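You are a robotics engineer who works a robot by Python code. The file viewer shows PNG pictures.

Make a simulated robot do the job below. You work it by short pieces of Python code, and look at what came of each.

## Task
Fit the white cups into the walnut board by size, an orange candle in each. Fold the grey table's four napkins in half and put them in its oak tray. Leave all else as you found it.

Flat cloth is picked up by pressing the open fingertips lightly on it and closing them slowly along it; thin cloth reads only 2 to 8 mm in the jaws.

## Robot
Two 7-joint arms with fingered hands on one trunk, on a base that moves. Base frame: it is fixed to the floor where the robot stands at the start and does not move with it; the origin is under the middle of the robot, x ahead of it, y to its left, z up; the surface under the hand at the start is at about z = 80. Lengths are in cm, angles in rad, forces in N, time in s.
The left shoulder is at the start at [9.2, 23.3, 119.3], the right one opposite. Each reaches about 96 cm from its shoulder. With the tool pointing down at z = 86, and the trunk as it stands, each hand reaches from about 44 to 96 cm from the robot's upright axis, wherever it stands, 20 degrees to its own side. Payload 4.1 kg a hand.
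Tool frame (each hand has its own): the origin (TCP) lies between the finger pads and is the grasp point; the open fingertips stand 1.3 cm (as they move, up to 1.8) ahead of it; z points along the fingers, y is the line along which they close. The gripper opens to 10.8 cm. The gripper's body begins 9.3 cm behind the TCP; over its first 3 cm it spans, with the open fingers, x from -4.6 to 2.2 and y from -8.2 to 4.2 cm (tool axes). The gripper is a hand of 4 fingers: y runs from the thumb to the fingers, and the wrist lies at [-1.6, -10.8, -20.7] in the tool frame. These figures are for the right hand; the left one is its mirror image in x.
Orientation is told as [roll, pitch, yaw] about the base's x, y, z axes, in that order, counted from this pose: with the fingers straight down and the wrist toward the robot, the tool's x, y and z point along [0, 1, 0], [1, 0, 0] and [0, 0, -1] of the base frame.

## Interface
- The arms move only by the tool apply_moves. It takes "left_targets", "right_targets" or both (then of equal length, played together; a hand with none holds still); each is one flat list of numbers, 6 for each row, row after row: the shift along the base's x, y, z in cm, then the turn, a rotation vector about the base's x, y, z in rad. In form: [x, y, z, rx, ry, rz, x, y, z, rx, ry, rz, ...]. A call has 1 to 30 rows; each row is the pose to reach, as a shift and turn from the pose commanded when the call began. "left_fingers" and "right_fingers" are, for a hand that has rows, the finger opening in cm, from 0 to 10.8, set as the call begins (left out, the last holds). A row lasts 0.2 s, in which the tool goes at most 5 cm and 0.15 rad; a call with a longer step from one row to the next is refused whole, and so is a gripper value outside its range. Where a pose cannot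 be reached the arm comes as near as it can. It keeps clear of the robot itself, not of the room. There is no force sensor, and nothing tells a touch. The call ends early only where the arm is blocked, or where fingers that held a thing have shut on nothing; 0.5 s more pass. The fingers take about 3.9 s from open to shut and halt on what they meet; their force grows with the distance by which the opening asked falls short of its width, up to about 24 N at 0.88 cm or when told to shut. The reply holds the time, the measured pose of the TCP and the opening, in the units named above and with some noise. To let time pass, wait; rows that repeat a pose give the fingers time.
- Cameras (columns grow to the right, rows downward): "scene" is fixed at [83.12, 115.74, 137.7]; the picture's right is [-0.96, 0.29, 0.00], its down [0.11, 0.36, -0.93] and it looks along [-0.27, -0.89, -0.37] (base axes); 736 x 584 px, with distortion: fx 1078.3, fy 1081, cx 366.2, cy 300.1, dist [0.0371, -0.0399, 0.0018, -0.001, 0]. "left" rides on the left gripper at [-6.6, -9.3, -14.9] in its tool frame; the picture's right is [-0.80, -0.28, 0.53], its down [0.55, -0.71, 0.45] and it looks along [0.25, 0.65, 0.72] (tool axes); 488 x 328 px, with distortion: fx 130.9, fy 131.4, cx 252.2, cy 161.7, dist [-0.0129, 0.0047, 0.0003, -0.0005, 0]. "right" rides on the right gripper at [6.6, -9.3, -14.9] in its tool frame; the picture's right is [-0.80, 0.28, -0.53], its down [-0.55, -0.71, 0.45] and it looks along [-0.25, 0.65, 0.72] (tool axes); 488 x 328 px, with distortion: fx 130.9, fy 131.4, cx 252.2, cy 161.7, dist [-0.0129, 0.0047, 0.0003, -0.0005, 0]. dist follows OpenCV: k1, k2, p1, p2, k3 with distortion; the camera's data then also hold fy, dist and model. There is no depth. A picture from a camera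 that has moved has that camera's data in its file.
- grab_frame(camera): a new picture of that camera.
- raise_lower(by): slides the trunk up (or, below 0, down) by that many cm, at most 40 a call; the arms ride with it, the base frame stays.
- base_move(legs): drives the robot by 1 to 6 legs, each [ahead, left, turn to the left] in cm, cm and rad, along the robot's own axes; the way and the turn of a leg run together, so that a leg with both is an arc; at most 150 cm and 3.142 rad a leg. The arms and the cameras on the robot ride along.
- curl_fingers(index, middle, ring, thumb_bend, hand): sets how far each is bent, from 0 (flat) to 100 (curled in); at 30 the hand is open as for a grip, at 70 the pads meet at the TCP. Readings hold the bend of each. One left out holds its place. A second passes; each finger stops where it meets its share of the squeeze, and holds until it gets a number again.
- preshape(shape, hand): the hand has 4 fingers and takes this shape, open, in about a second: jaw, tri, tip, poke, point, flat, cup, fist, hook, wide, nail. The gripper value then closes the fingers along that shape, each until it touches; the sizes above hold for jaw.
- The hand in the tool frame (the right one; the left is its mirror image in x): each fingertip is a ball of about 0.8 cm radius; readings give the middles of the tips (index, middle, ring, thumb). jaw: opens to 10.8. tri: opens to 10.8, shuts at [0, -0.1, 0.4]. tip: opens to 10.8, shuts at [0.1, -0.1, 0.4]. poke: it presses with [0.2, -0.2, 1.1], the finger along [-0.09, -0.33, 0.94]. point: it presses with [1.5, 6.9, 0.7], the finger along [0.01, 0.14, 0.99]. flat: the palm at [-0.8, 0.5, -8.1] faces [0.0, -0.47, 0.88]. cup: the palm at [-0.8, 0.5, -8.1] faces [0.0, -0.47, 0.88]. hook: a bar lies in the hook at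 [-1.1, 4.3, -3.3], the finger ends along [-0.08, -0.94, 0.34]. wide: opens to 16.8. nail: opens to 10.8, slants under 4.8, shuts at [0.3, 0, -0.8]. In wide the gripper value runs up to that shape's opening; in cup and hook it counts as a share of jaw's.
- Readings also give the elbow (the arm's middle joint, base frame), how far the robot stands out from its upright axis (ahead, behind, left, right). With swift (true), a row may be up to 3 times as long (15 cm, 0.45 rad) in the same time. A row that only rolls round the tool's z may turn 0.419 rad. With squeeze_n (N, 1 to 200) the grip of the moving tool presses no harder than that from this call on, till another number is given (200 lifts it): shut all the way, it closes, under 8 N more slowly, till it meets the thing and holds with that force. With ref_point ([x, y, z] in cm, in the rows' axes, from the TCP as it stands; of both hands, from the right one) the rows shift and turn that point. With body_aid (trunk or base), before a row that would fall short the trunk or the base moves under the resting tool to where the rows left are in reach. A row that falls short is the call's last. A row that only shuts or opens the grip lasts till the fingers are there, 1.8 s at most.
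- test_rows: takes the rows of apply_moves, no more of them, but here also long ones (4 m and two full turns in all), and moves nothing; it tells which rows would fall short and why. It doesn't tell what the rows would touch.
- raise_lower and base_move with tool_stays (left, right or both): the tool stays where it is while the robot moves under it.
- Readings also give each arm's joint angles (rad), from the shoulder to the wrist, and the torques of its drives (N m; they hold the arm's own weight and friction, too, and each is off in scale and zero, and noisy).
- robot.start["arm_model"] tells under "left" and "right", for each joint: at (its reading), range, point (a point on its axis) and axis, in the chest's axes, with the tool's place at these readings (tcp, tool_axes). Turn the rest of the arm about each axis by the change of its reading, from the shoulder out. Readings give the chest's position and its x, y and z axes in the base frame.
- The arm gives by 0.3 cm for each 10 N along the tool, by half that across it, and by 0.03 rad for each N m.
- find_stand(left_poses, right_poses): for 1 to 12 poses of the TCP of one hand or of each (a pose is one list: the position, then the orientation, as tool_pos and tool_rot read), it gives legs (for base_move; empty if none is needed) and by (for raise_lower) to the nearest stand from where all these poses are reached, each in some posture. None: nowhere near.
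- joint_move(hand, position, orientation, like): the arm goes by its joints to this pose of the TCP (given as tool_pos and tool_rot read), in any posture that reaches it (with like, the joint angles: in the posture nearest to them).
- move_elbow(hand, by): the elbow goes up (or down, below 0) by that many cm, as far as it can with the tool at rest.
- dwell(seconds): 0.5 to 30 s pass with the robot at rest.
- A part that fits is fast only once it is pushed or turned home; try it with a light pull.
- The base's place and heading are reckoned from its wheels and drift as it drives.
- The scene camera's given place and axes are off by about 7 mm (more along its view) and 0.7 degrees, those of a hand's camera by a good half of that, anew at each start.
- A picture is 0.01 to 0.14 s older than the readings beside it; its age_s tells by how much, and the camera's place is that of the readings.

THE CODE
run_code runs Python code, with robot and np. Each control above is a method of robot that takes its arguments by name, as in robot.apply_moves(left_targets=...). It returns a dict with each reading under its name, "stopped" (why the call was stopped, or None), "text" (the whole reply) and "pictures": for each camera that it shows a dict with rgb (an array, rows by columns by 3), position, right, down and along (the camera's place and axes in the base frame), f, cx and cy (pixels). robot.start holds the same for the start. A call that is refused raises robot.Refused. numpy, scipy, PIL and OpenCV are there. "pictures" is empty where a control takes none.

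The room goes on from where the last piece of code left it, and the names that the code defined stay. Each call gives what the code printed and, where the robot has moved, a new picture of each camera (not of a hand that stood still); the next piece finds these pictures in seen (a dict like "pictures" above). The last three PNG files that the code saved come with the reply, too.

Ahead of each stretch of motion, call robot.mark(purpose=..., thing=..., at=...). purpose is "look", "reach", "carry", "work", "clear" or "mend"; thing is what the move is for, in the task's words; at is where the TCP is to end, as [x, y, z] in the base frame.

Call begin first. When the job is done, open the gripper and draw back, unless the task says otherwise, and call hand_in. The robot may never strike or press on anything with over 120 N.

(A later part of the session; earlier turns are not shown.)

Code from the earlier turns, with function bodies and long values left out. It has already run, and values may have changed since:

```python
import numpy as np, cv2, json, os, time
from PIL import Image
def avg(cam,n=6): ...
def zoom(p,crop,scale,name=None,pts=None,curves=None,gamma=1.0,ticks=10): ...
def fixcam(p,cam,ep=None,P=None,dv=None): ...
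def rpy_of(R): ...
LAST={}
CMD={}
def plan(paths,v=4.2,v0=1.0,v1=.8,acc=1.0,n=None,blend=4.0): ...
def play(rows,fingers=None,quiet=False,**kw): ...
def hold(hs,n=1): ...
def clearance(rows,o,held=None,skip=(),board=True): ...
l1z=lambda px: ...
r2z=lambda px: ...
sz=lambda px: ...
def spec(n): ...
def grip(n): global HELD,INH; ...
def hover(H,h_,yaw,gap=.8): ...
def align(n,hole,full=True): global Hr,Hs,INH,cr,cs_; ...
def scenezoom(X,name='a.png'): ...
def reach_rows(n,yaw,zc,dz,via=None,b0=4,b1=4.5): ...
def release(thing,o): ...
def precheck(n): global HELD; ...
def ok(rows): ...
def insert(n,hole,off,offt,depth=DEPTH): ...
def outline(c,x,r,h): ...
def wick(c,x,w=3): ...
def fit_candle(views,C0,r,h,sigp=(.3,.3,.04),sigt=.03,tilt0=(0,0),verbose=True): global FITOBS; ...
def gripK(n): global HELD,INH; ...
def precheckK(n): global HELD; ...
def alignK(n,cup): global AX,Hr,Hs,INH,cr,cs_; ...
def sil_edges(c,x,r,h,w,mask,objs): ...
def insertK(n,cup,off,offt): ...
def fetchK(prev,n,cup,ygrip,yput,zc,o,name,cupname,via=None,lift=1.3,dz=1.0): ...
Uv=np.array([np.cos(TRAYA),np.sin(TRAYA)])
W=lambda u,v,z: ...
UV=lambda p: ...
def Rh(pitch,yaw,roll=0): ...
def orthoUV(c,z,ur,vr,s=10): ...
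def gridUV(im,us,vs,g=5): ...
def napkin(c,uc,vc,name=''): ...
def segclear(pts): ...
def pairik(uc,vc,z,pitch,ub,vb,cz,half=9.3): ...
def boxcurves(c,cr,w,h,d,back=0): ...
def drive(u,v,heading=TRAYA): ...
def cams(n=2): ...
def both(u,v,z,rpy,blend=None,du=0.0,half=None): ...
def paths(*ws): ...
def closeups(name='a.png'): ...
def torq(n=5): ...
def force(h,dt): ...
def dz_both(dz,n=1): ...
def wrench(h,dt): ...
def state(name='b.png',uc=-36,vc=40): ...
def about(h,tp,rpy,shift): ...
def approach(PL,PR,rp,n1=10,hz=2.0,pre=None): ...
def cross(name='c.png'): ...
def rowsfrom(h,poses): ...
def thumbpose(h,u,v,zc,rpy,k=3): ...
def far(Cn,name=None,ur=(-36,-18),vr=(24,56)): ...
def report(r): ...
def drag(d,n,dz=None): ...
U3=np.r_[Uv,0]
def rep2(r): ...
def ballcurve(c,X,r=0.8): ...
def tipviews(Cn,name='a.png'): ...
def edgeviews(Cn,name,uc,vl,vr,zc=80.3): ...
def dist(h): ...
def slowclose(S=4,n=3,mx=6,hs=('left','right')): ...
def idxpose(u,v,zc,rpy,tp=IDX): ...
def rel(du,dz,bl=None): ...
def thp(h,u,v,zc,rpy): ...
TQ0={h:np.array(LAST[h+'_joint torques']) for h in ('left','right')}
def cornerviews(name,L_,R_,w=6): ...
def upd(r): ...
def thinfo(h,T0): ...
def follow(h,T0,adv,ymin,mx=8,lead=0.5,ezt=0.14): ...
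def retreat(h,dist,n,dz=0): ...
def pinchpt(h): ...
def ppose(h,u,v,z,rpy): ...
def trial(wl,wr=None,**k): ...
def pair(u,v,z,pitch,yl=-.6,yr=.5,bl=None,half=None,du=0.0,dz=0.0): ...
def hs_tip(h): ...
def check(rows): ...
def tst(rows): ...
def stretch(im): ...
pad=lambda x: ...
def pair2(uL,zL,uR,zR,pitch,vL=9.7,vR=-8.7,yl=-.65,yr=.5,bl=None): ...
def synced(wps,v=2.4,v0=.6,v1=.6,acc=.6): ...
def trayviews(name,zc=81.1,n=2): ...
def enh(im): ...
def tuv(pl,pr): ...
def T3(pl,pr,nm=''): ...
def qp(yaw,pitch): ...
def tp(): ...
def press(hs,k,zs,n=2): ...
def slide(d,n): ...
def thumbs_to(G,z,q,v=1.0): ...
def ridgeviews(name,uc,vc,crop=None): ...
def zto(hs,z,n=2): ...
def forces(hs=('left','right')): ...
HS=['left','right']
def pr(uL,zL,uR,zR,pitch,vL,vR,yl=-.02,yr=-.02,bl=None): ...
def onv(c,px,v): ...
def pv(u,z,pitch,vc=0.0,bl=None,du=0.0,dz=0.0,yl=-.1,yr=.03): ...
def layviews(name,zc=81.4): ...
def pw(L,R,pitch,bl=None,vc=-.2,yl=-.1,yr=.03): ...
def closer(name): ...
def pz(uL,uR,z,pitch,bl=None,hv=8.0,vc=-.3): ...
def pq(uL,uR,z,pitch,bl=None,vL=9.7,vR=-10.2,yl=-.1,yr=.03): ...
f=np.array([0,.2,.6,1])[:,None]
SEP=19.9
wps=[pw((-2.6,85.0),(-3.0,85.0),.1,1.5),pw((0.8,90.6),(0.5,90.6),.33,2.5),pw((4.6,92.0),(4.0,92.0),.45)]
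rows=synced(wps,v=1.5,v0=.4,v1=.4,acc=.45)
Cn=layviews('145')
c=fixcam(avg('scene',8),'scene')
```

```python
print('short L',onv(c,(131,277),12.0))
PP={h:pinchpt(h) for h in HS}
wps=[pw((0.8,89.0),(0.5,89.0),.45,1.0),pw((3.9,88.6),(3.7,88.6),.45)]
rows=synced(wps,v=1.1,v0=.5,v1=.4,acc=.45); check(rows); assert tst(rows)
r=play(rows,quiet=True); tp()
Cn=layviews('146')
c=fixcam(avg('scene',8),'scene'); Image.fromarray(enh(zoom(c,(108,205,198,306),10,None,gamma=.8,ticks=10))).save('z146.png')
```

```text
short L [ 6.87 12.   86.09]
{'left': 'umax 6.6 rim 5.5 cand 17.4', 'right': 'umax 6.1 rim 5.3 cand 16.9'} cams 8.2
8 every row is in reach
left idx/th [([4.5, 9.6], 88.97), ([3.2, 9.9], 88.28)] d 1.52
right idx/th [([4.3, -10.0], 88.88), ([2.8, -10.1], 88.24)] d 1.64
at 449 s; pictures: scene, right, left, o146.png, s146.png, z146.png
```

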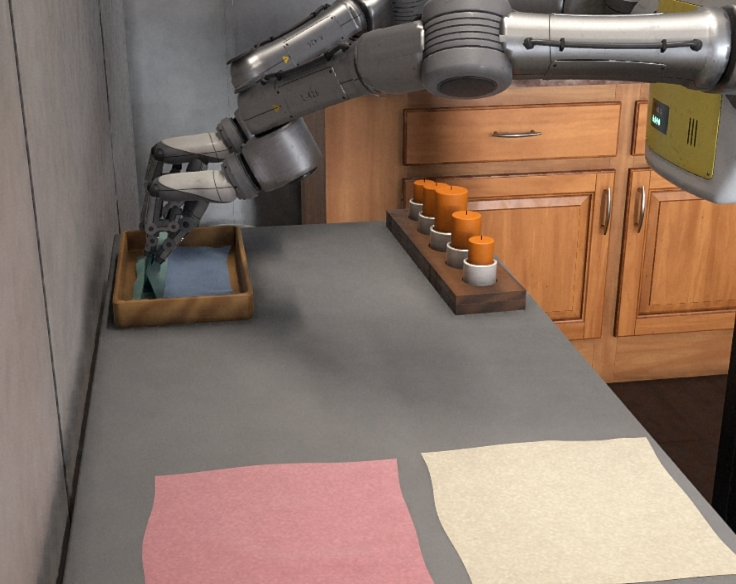

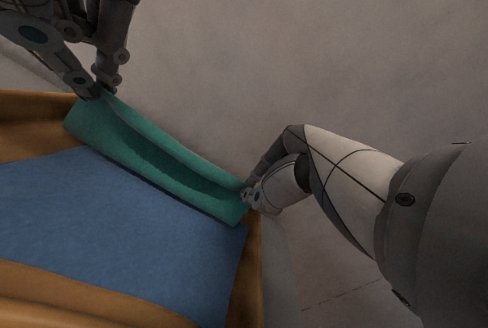

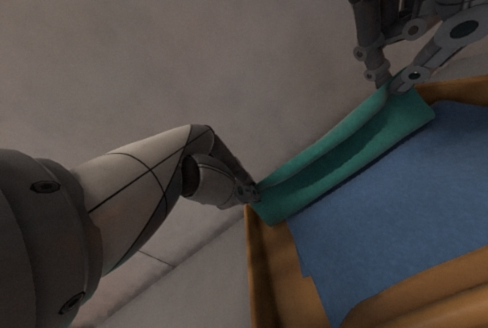

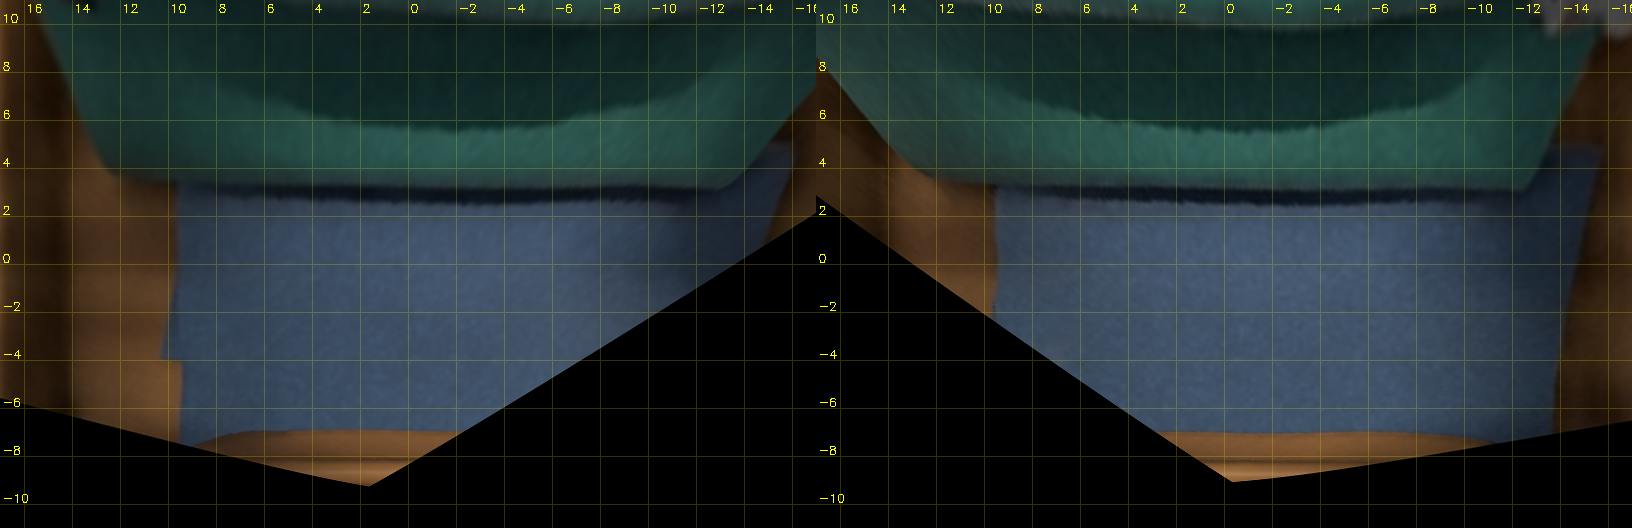

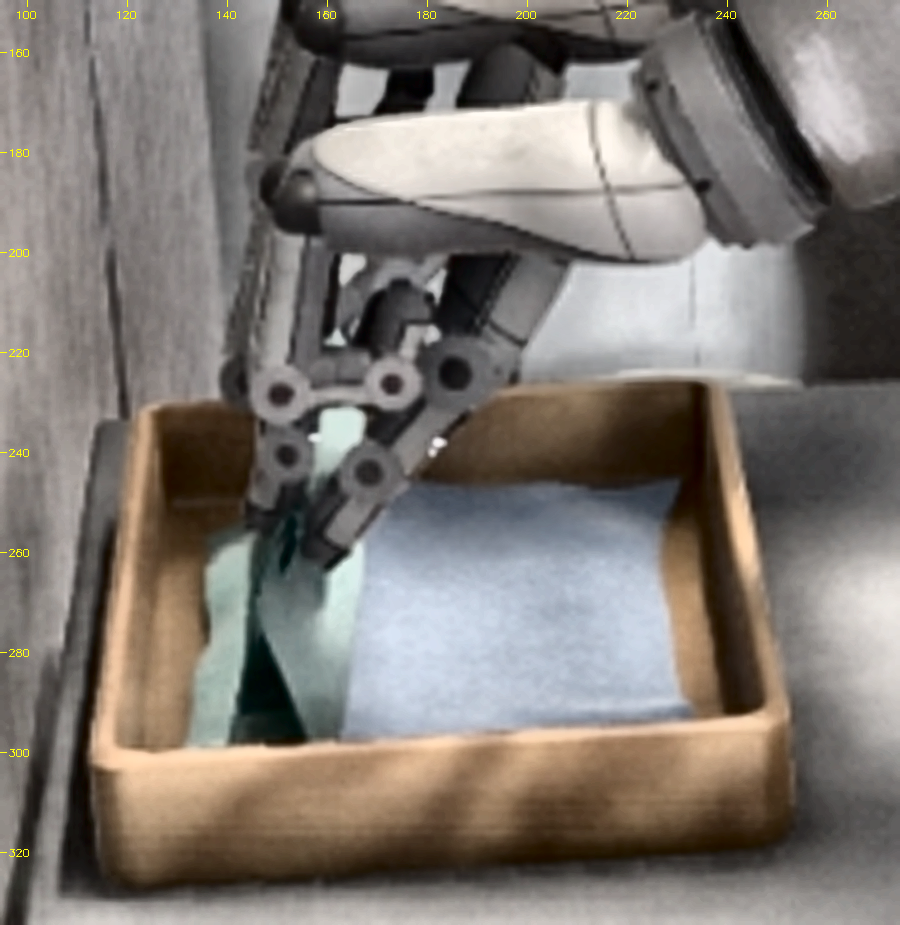

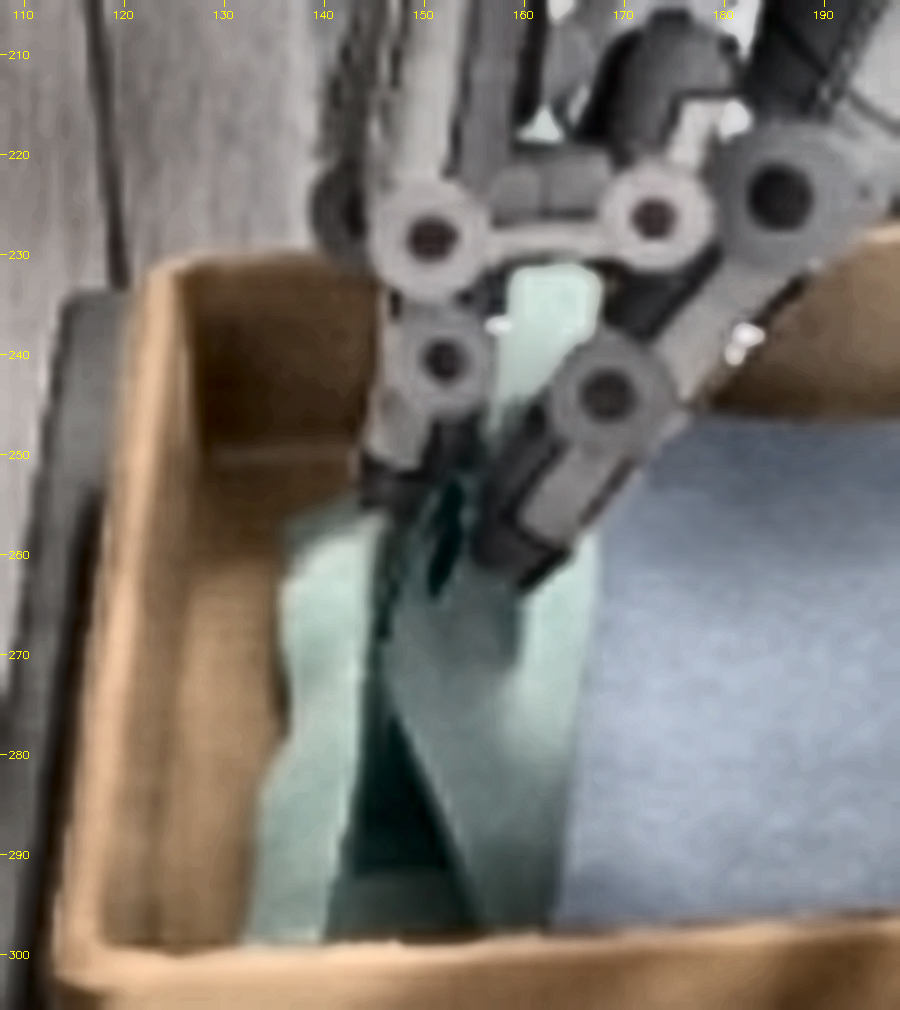

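```python
wps=[pw((4.7,88.9),(4.5,88.9),.45,.4),pw((4.4,87.6),(4.2,87.6),.42,.8),pw((2.2,86.2),(2.1,86.2),.27,1.2),pw((1.0,84.1),(0.9,84.1),.1)]
rows=synced(wps,v=1.0,v0=.5,v1=.4,acc=.45); check(rows); assert tst(rows)
robot.mark(purpose='work',thing='green napkin',at=wps[-1]['left'][0].round(1).tolist())
r=play(rows,quiet=True); tp()
Cn=closer('147')
```

```text
{'left': 'umax 7.1 rim 3.9 cand 20.2', 'right': 'umax 6.8 rim 3.6 cand 19.7'} cams 8.2
14 every row is in reach
left idx/th [([1.7, 9.7], 84.26), ([0.2, 10.0], 84.07)] d 1.52
right idx/th [([1.6, -10.0], 84.18), ([0.0, -10.2], 84.09)] d 1.64
at 452 s; pictures: scene, right, left, s147.png, o147.png
```

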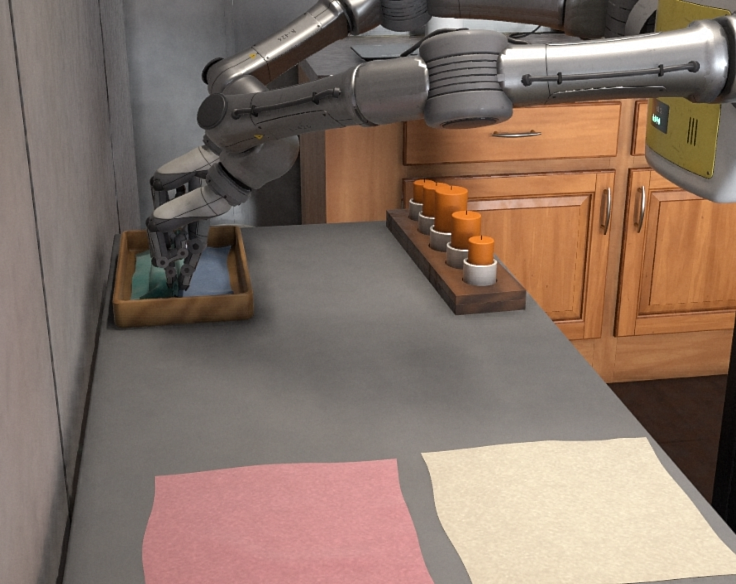

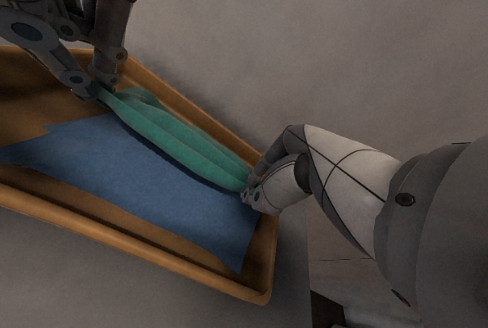

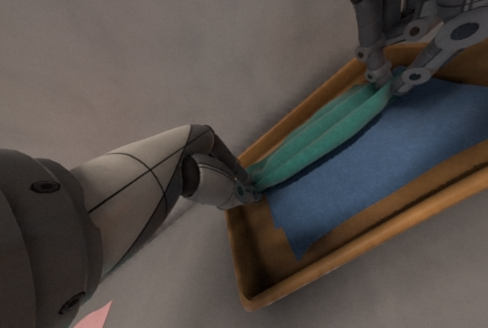

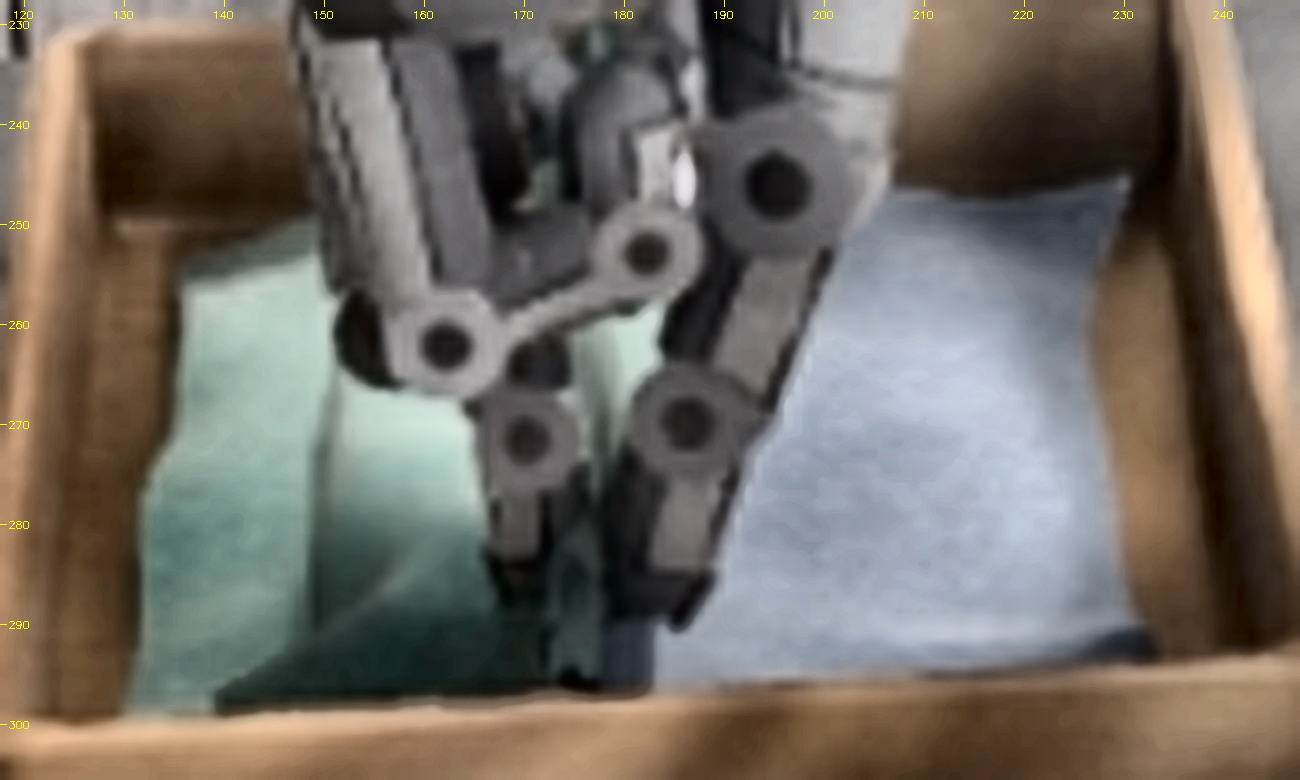

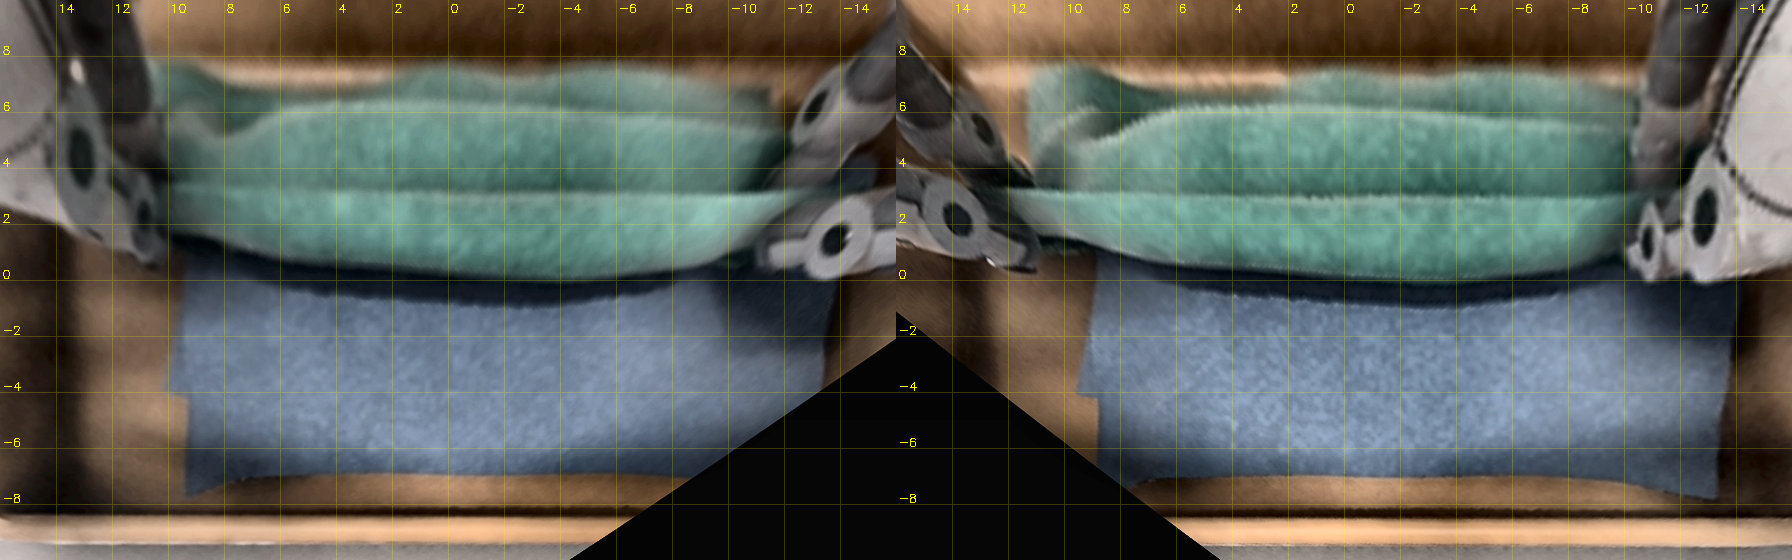

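```python
PP={h:pinchpt(h) for h in HS}
def pv(u,z,pitch,vc=0.0,bl=None,du=0.0,dz=0.0,yl=-.08,yr=.03): return pair2(u+du,z+dz,u-du,z-dz,pitch,vL=vc+SEP/2,vR=vc-SEP/2,yl=yl,yr=yr,bl=bl)
robot.mark(purpose='mend',thing='green napkin',at=W(-4,50,82.5).round(1).tolist())
wps=[pv(3.0,92,.2,-.2,bl=3),pv(2.0,99.5,.2,2,bl=4),pv(-20,99,.12,35,bl=6),pv(-22.5,95.0,.1,40)]
rows=synced(wps,v=3.6,v0=.5,v1=.6,acc=.6); check(rows); assert tst(rows)
r=play(rows,quiet=True); tp()
c=fixcam(avg('scene',5),'scene'); Image.fromarray(enh(zoom(c,(270,220,470,480),4,None,gamma=.8,ticks=20))).save('z148.png')
Image.fromarray(enh(zoom(c,(108,220,258,330),7,None,gamma=.8,ticks=10))).save('s148.png')
```

```text
{'left': 'umax 6.5 rim 4.1 cand 22.8', 'right': 'umax 6.5 rim 3.7 cand 14.9'} cams 8.1
22 every row is in reach
left idx/th [([-21.8, 49.9], 95.11), ([-23.2, 50.2], 94.93)] d 1.52
right idx/th [([-21.7, 30.1], 95.02), ([-23.4, 30.0], 94.94)] d 1.64
at 458 s; pictures: scene, right, left, z148.png, s148.png
```

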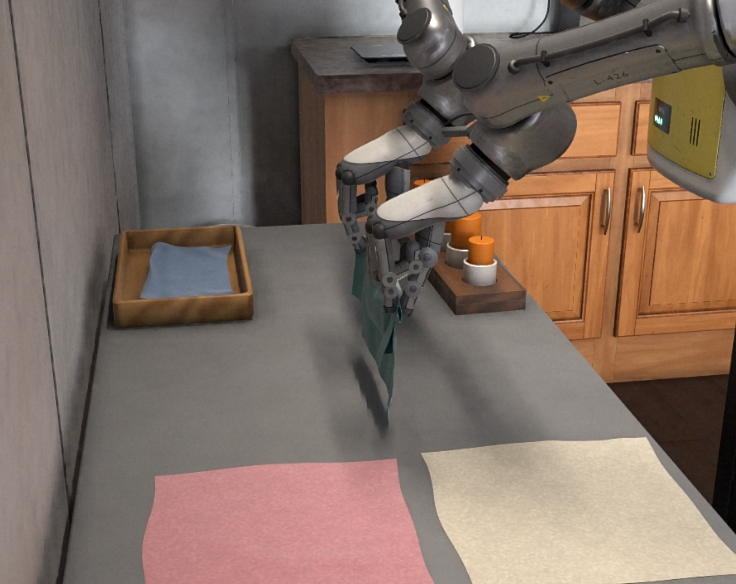

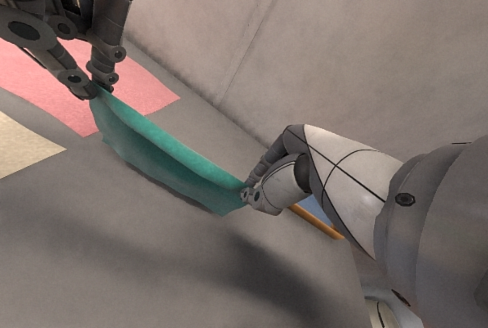

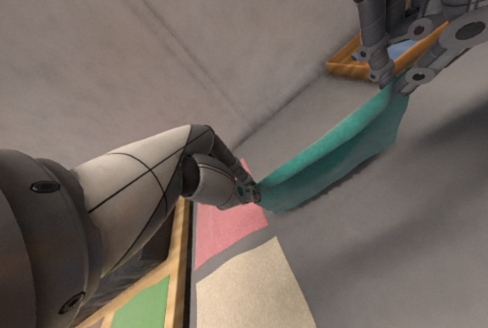

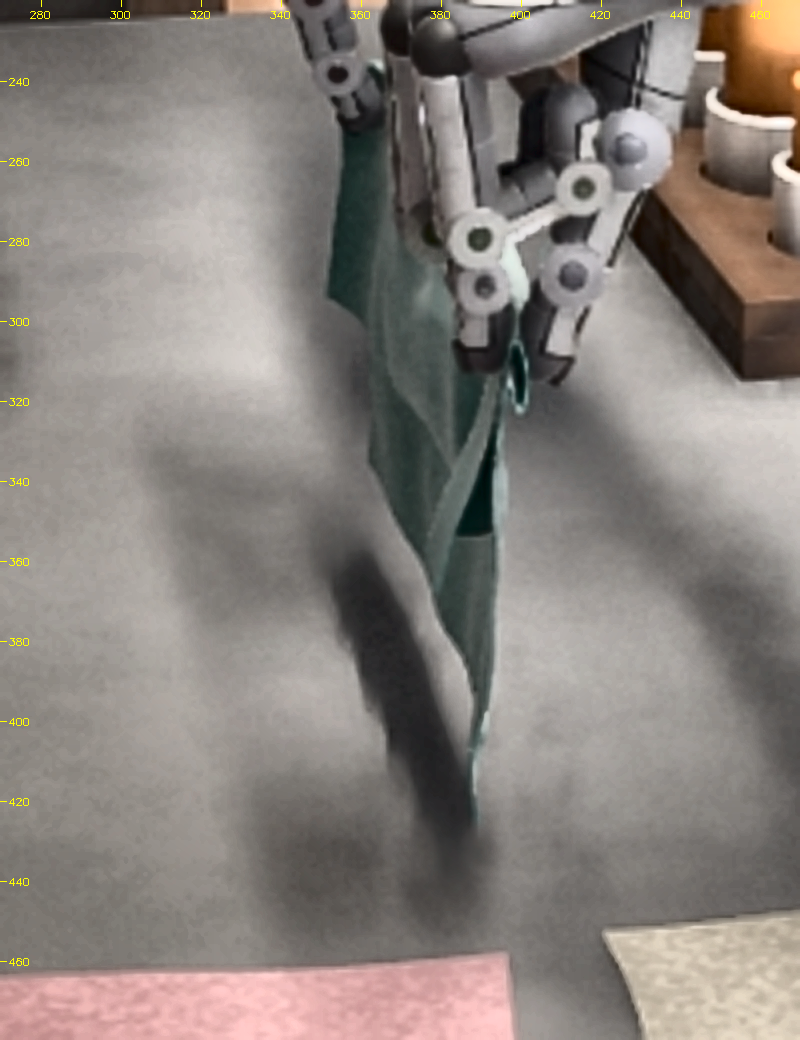

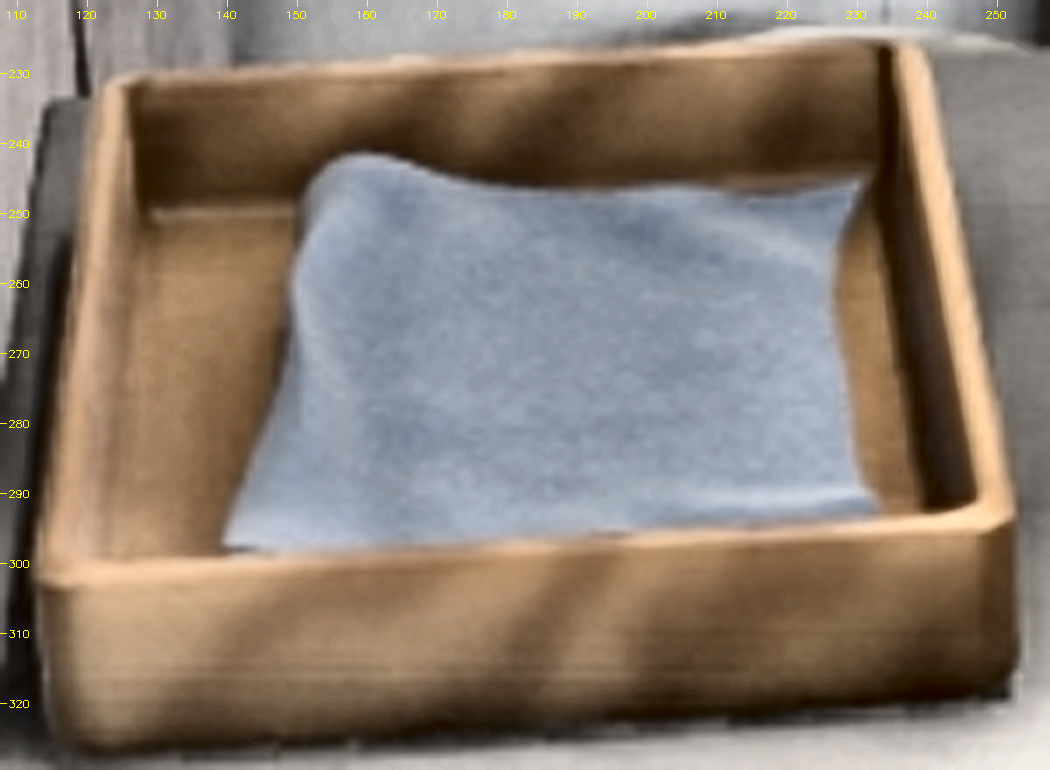

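```python
print('long L',onv(c,(388,427),52.2),'short L',onv(c,(377,367),52.2),'short R',onv(c,(352,294),27.8))
wps=[pv(-20.5,93.0,.08,40,bl=2),pv(-14,86.3,.08,40,bl=3),pv(-8.5,84.3,.15,40,bl=2),pv(-4.0,81.9,.25,40)]
rows=synced(wps,v=1.9,v0=.6,v1=.4,acc=.5); check(rows); assert tst(rows)
r=play(rows,quiet=True); tp()
Cn=ridgeviews('149',-9,40)
```

```text
long L [-21.6   52.2   81.73] short L [-20.33  52.2   89.04] short R [-21.45  27.8   87.88]
{'left': 'umax -0.5 rim 28.8 cand 26.5', 'right': 'umax -0.5 rim 10.6 cand 14.4'} cams 8.1
15 every row is in reach
left idx/th [([-3.3, 49.9], 82.13), ([-4.7, 50.2], 81.73)] d 1.52
right idx/th [([-3.3, 30.1], 82.08), ([-4.9, 30.0], 81.75)] d 1.64
at 461 s; pictures: scene, right, left, o149.png, s149.png
```

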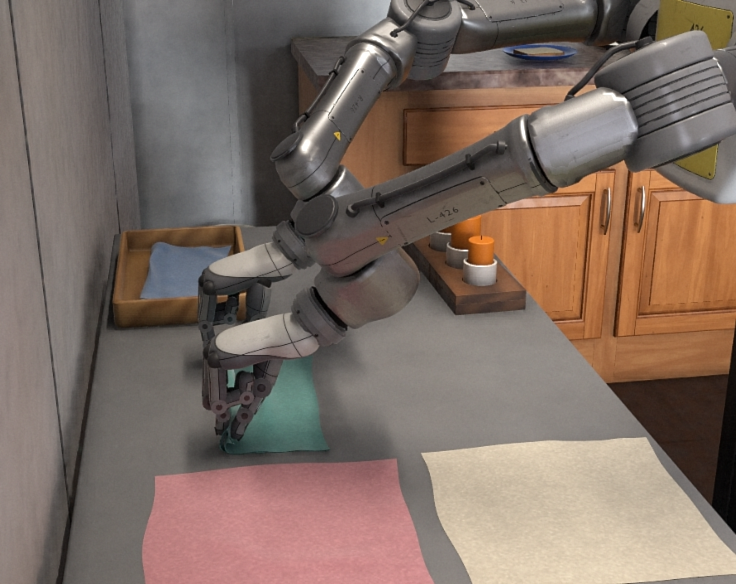

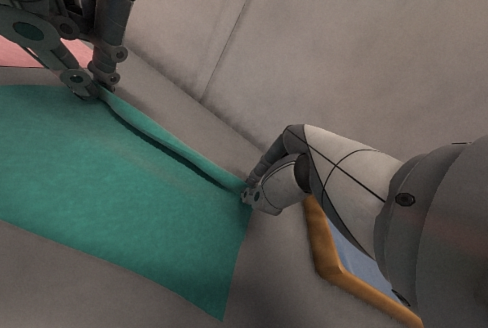

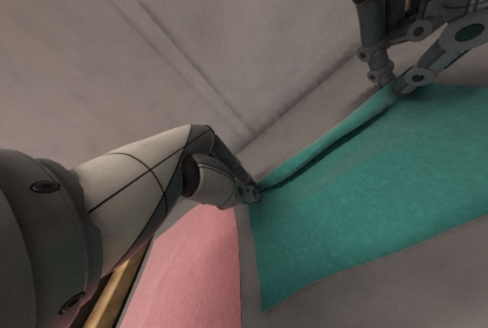

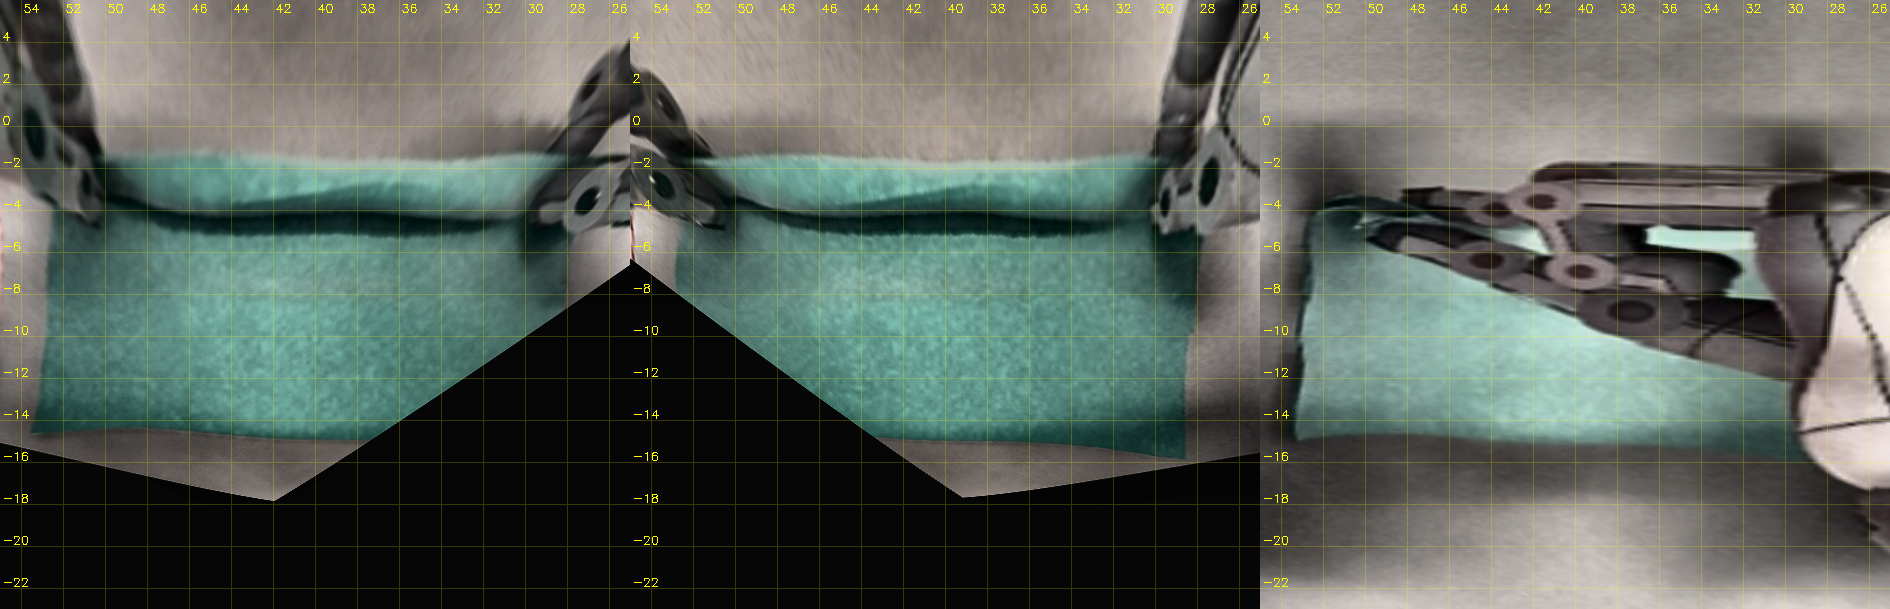

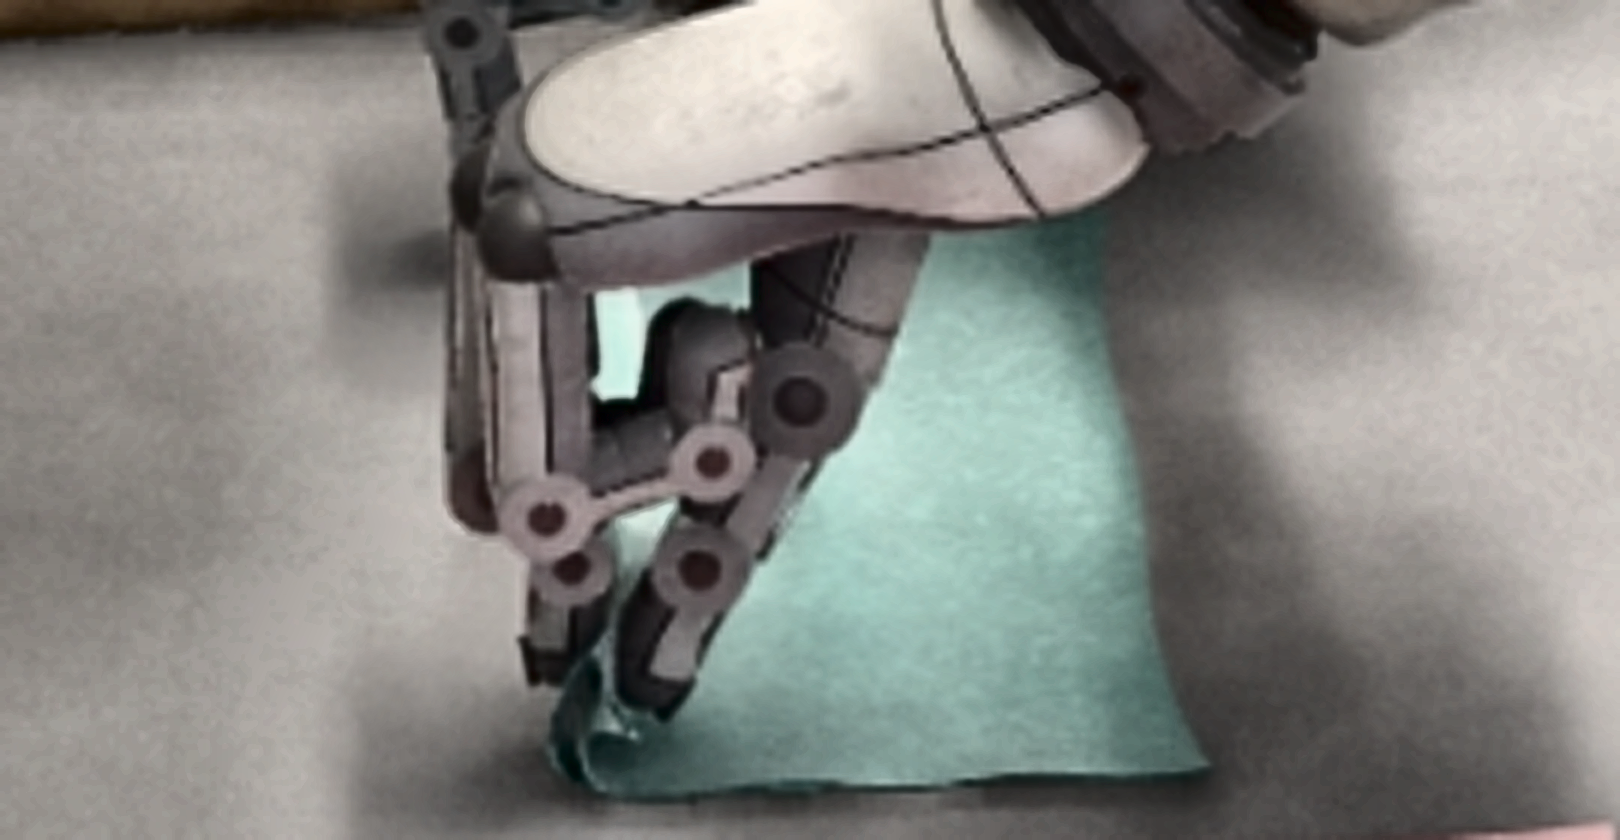

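```python
PP={h:np.array([0,-.1,.4]) for h in HS}
r=play(hold(HS,2),{'left':3.0,'right':3.0},quiet=True,squeeze_n=200); tp()
Cn=ridgeviews('150',-9,40)
```

```text
left idx/th [([-1.6, 50.0], 82.6), ([-6.2, 50.4], 81.51)] d 4.75
right idx/th [([-1.7, 30.0], 82.34), ([-6.2, 29.7], 81.27)] d 4.64
at 462 s; pictures: scene, right, left, o150.png, s150.png
```

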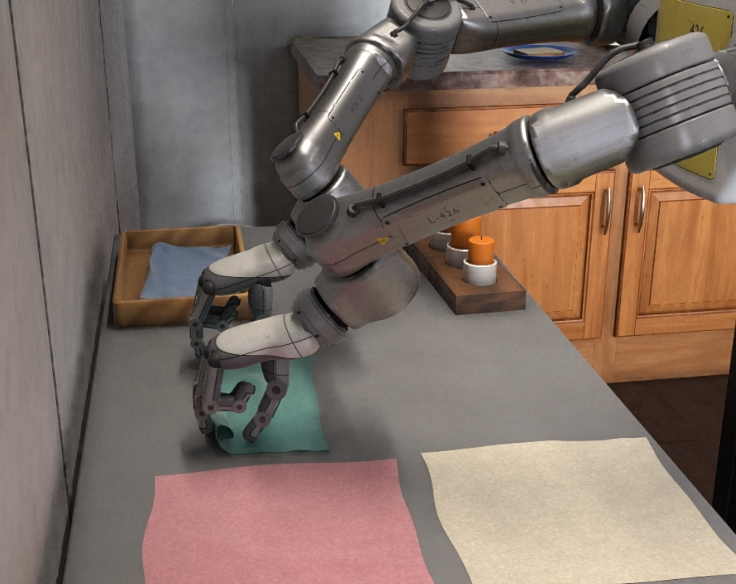

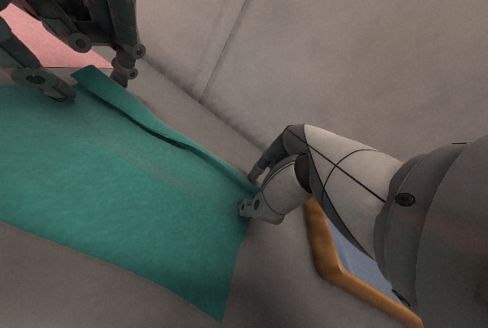

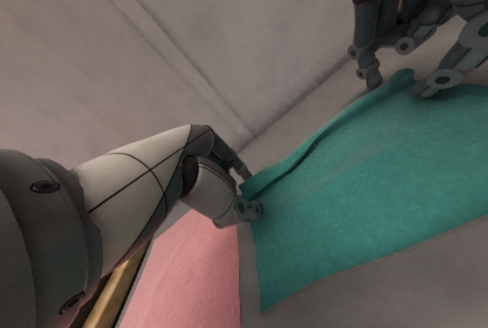

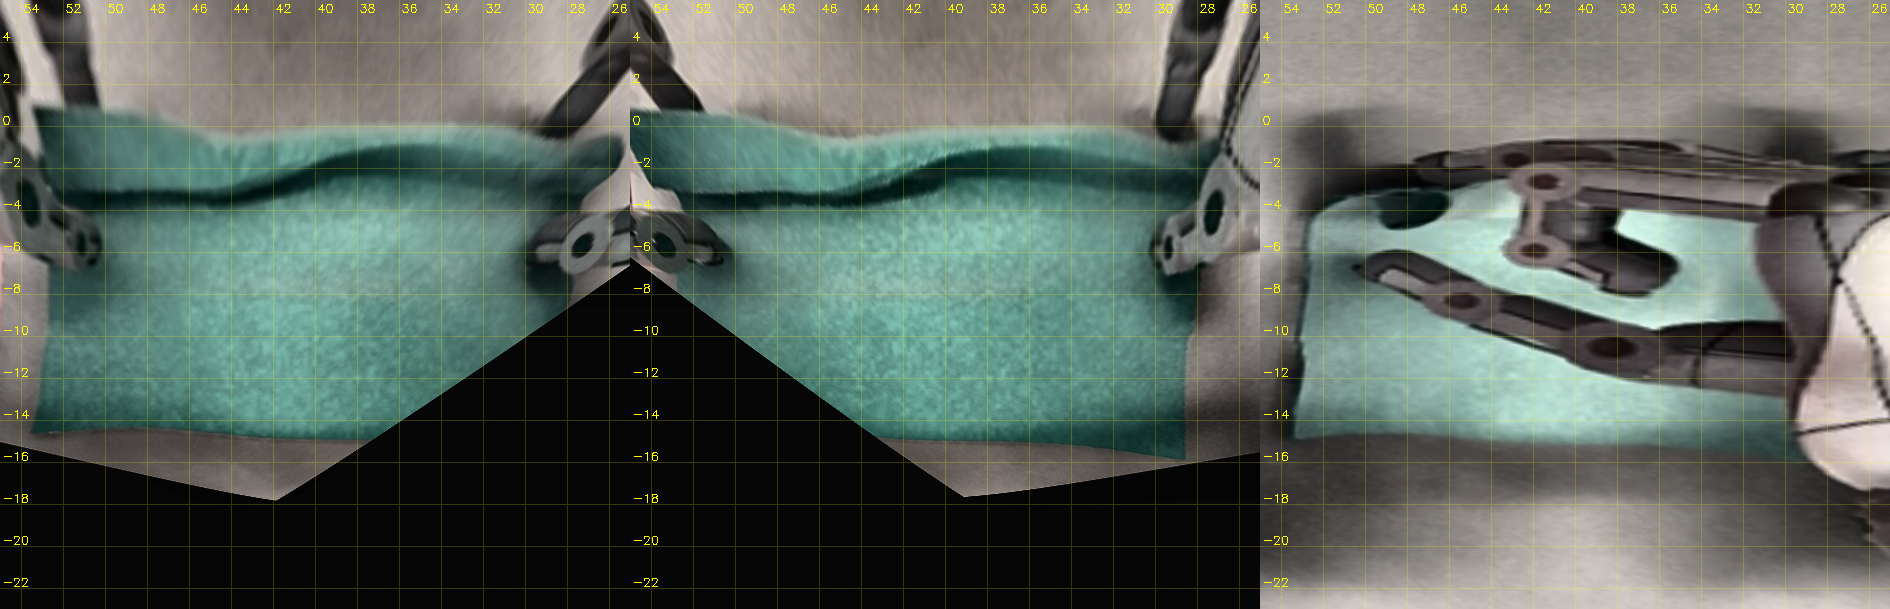

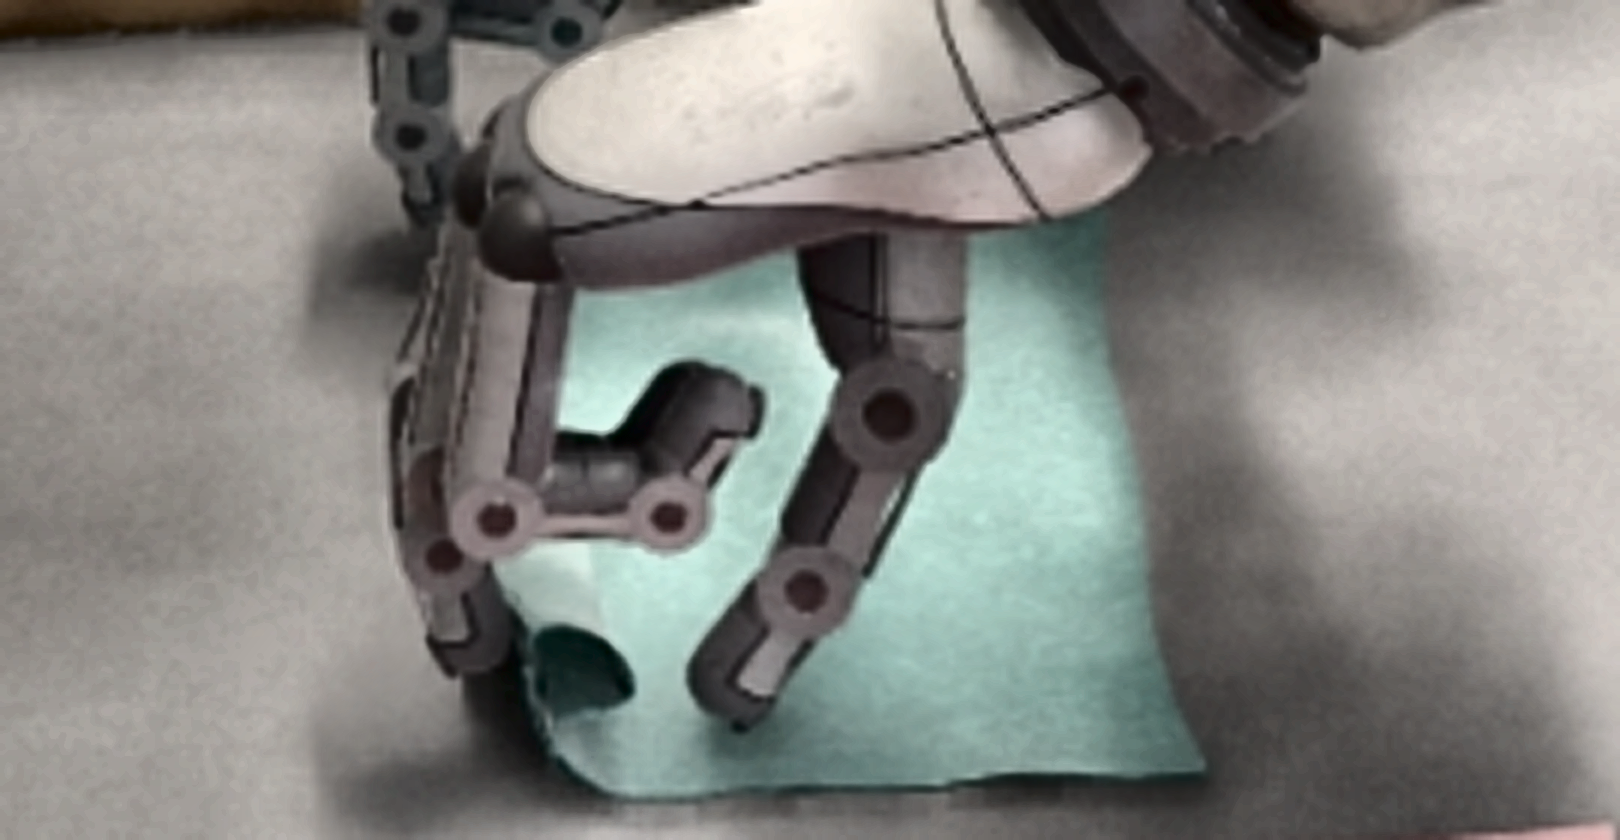

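```python
p0={h:CMD[h][0].copy() for h in HS}; q0={h:rpy_of(CMD[h][1]) for h in HS}
qI={'left':qp(-.08,.05),'right':qp(.03,.05)}
pa={h:[(p0[h]+U3*1.2+[0,0,.5],q0[h],.7),(p0[h]+U3*4.6+[0,0,.45],q0[h],.6),(p0[h]+U3*3.5+[0,0,2.6],qI[h])] for h in HS}
rows=plan(pa,v=1.0,v0=.5,v1=.5); check(rows); assert tst(rows)
r=play(rows,quiet=True); tp()
Cn=ridgeviews('151',-9,40)
```

```text
{'left': 'umax 4.1 rim 28.2 cand 30.1', 'right': 'umax 4.0 rim 10.7 cand 16.4'} cams 8.1
12 every row is in reach
left idx/th [([1.9, 50.0], 84.74), ([-2.7, 50.4], 84.55)] d 4.64
right idx/th [([1.8, 30.0], 84.53), ([-2.9, 29.8], 84.36)] d 4.64
at 466 s; pictures: scene, right, left, o151.png, s151.png
```

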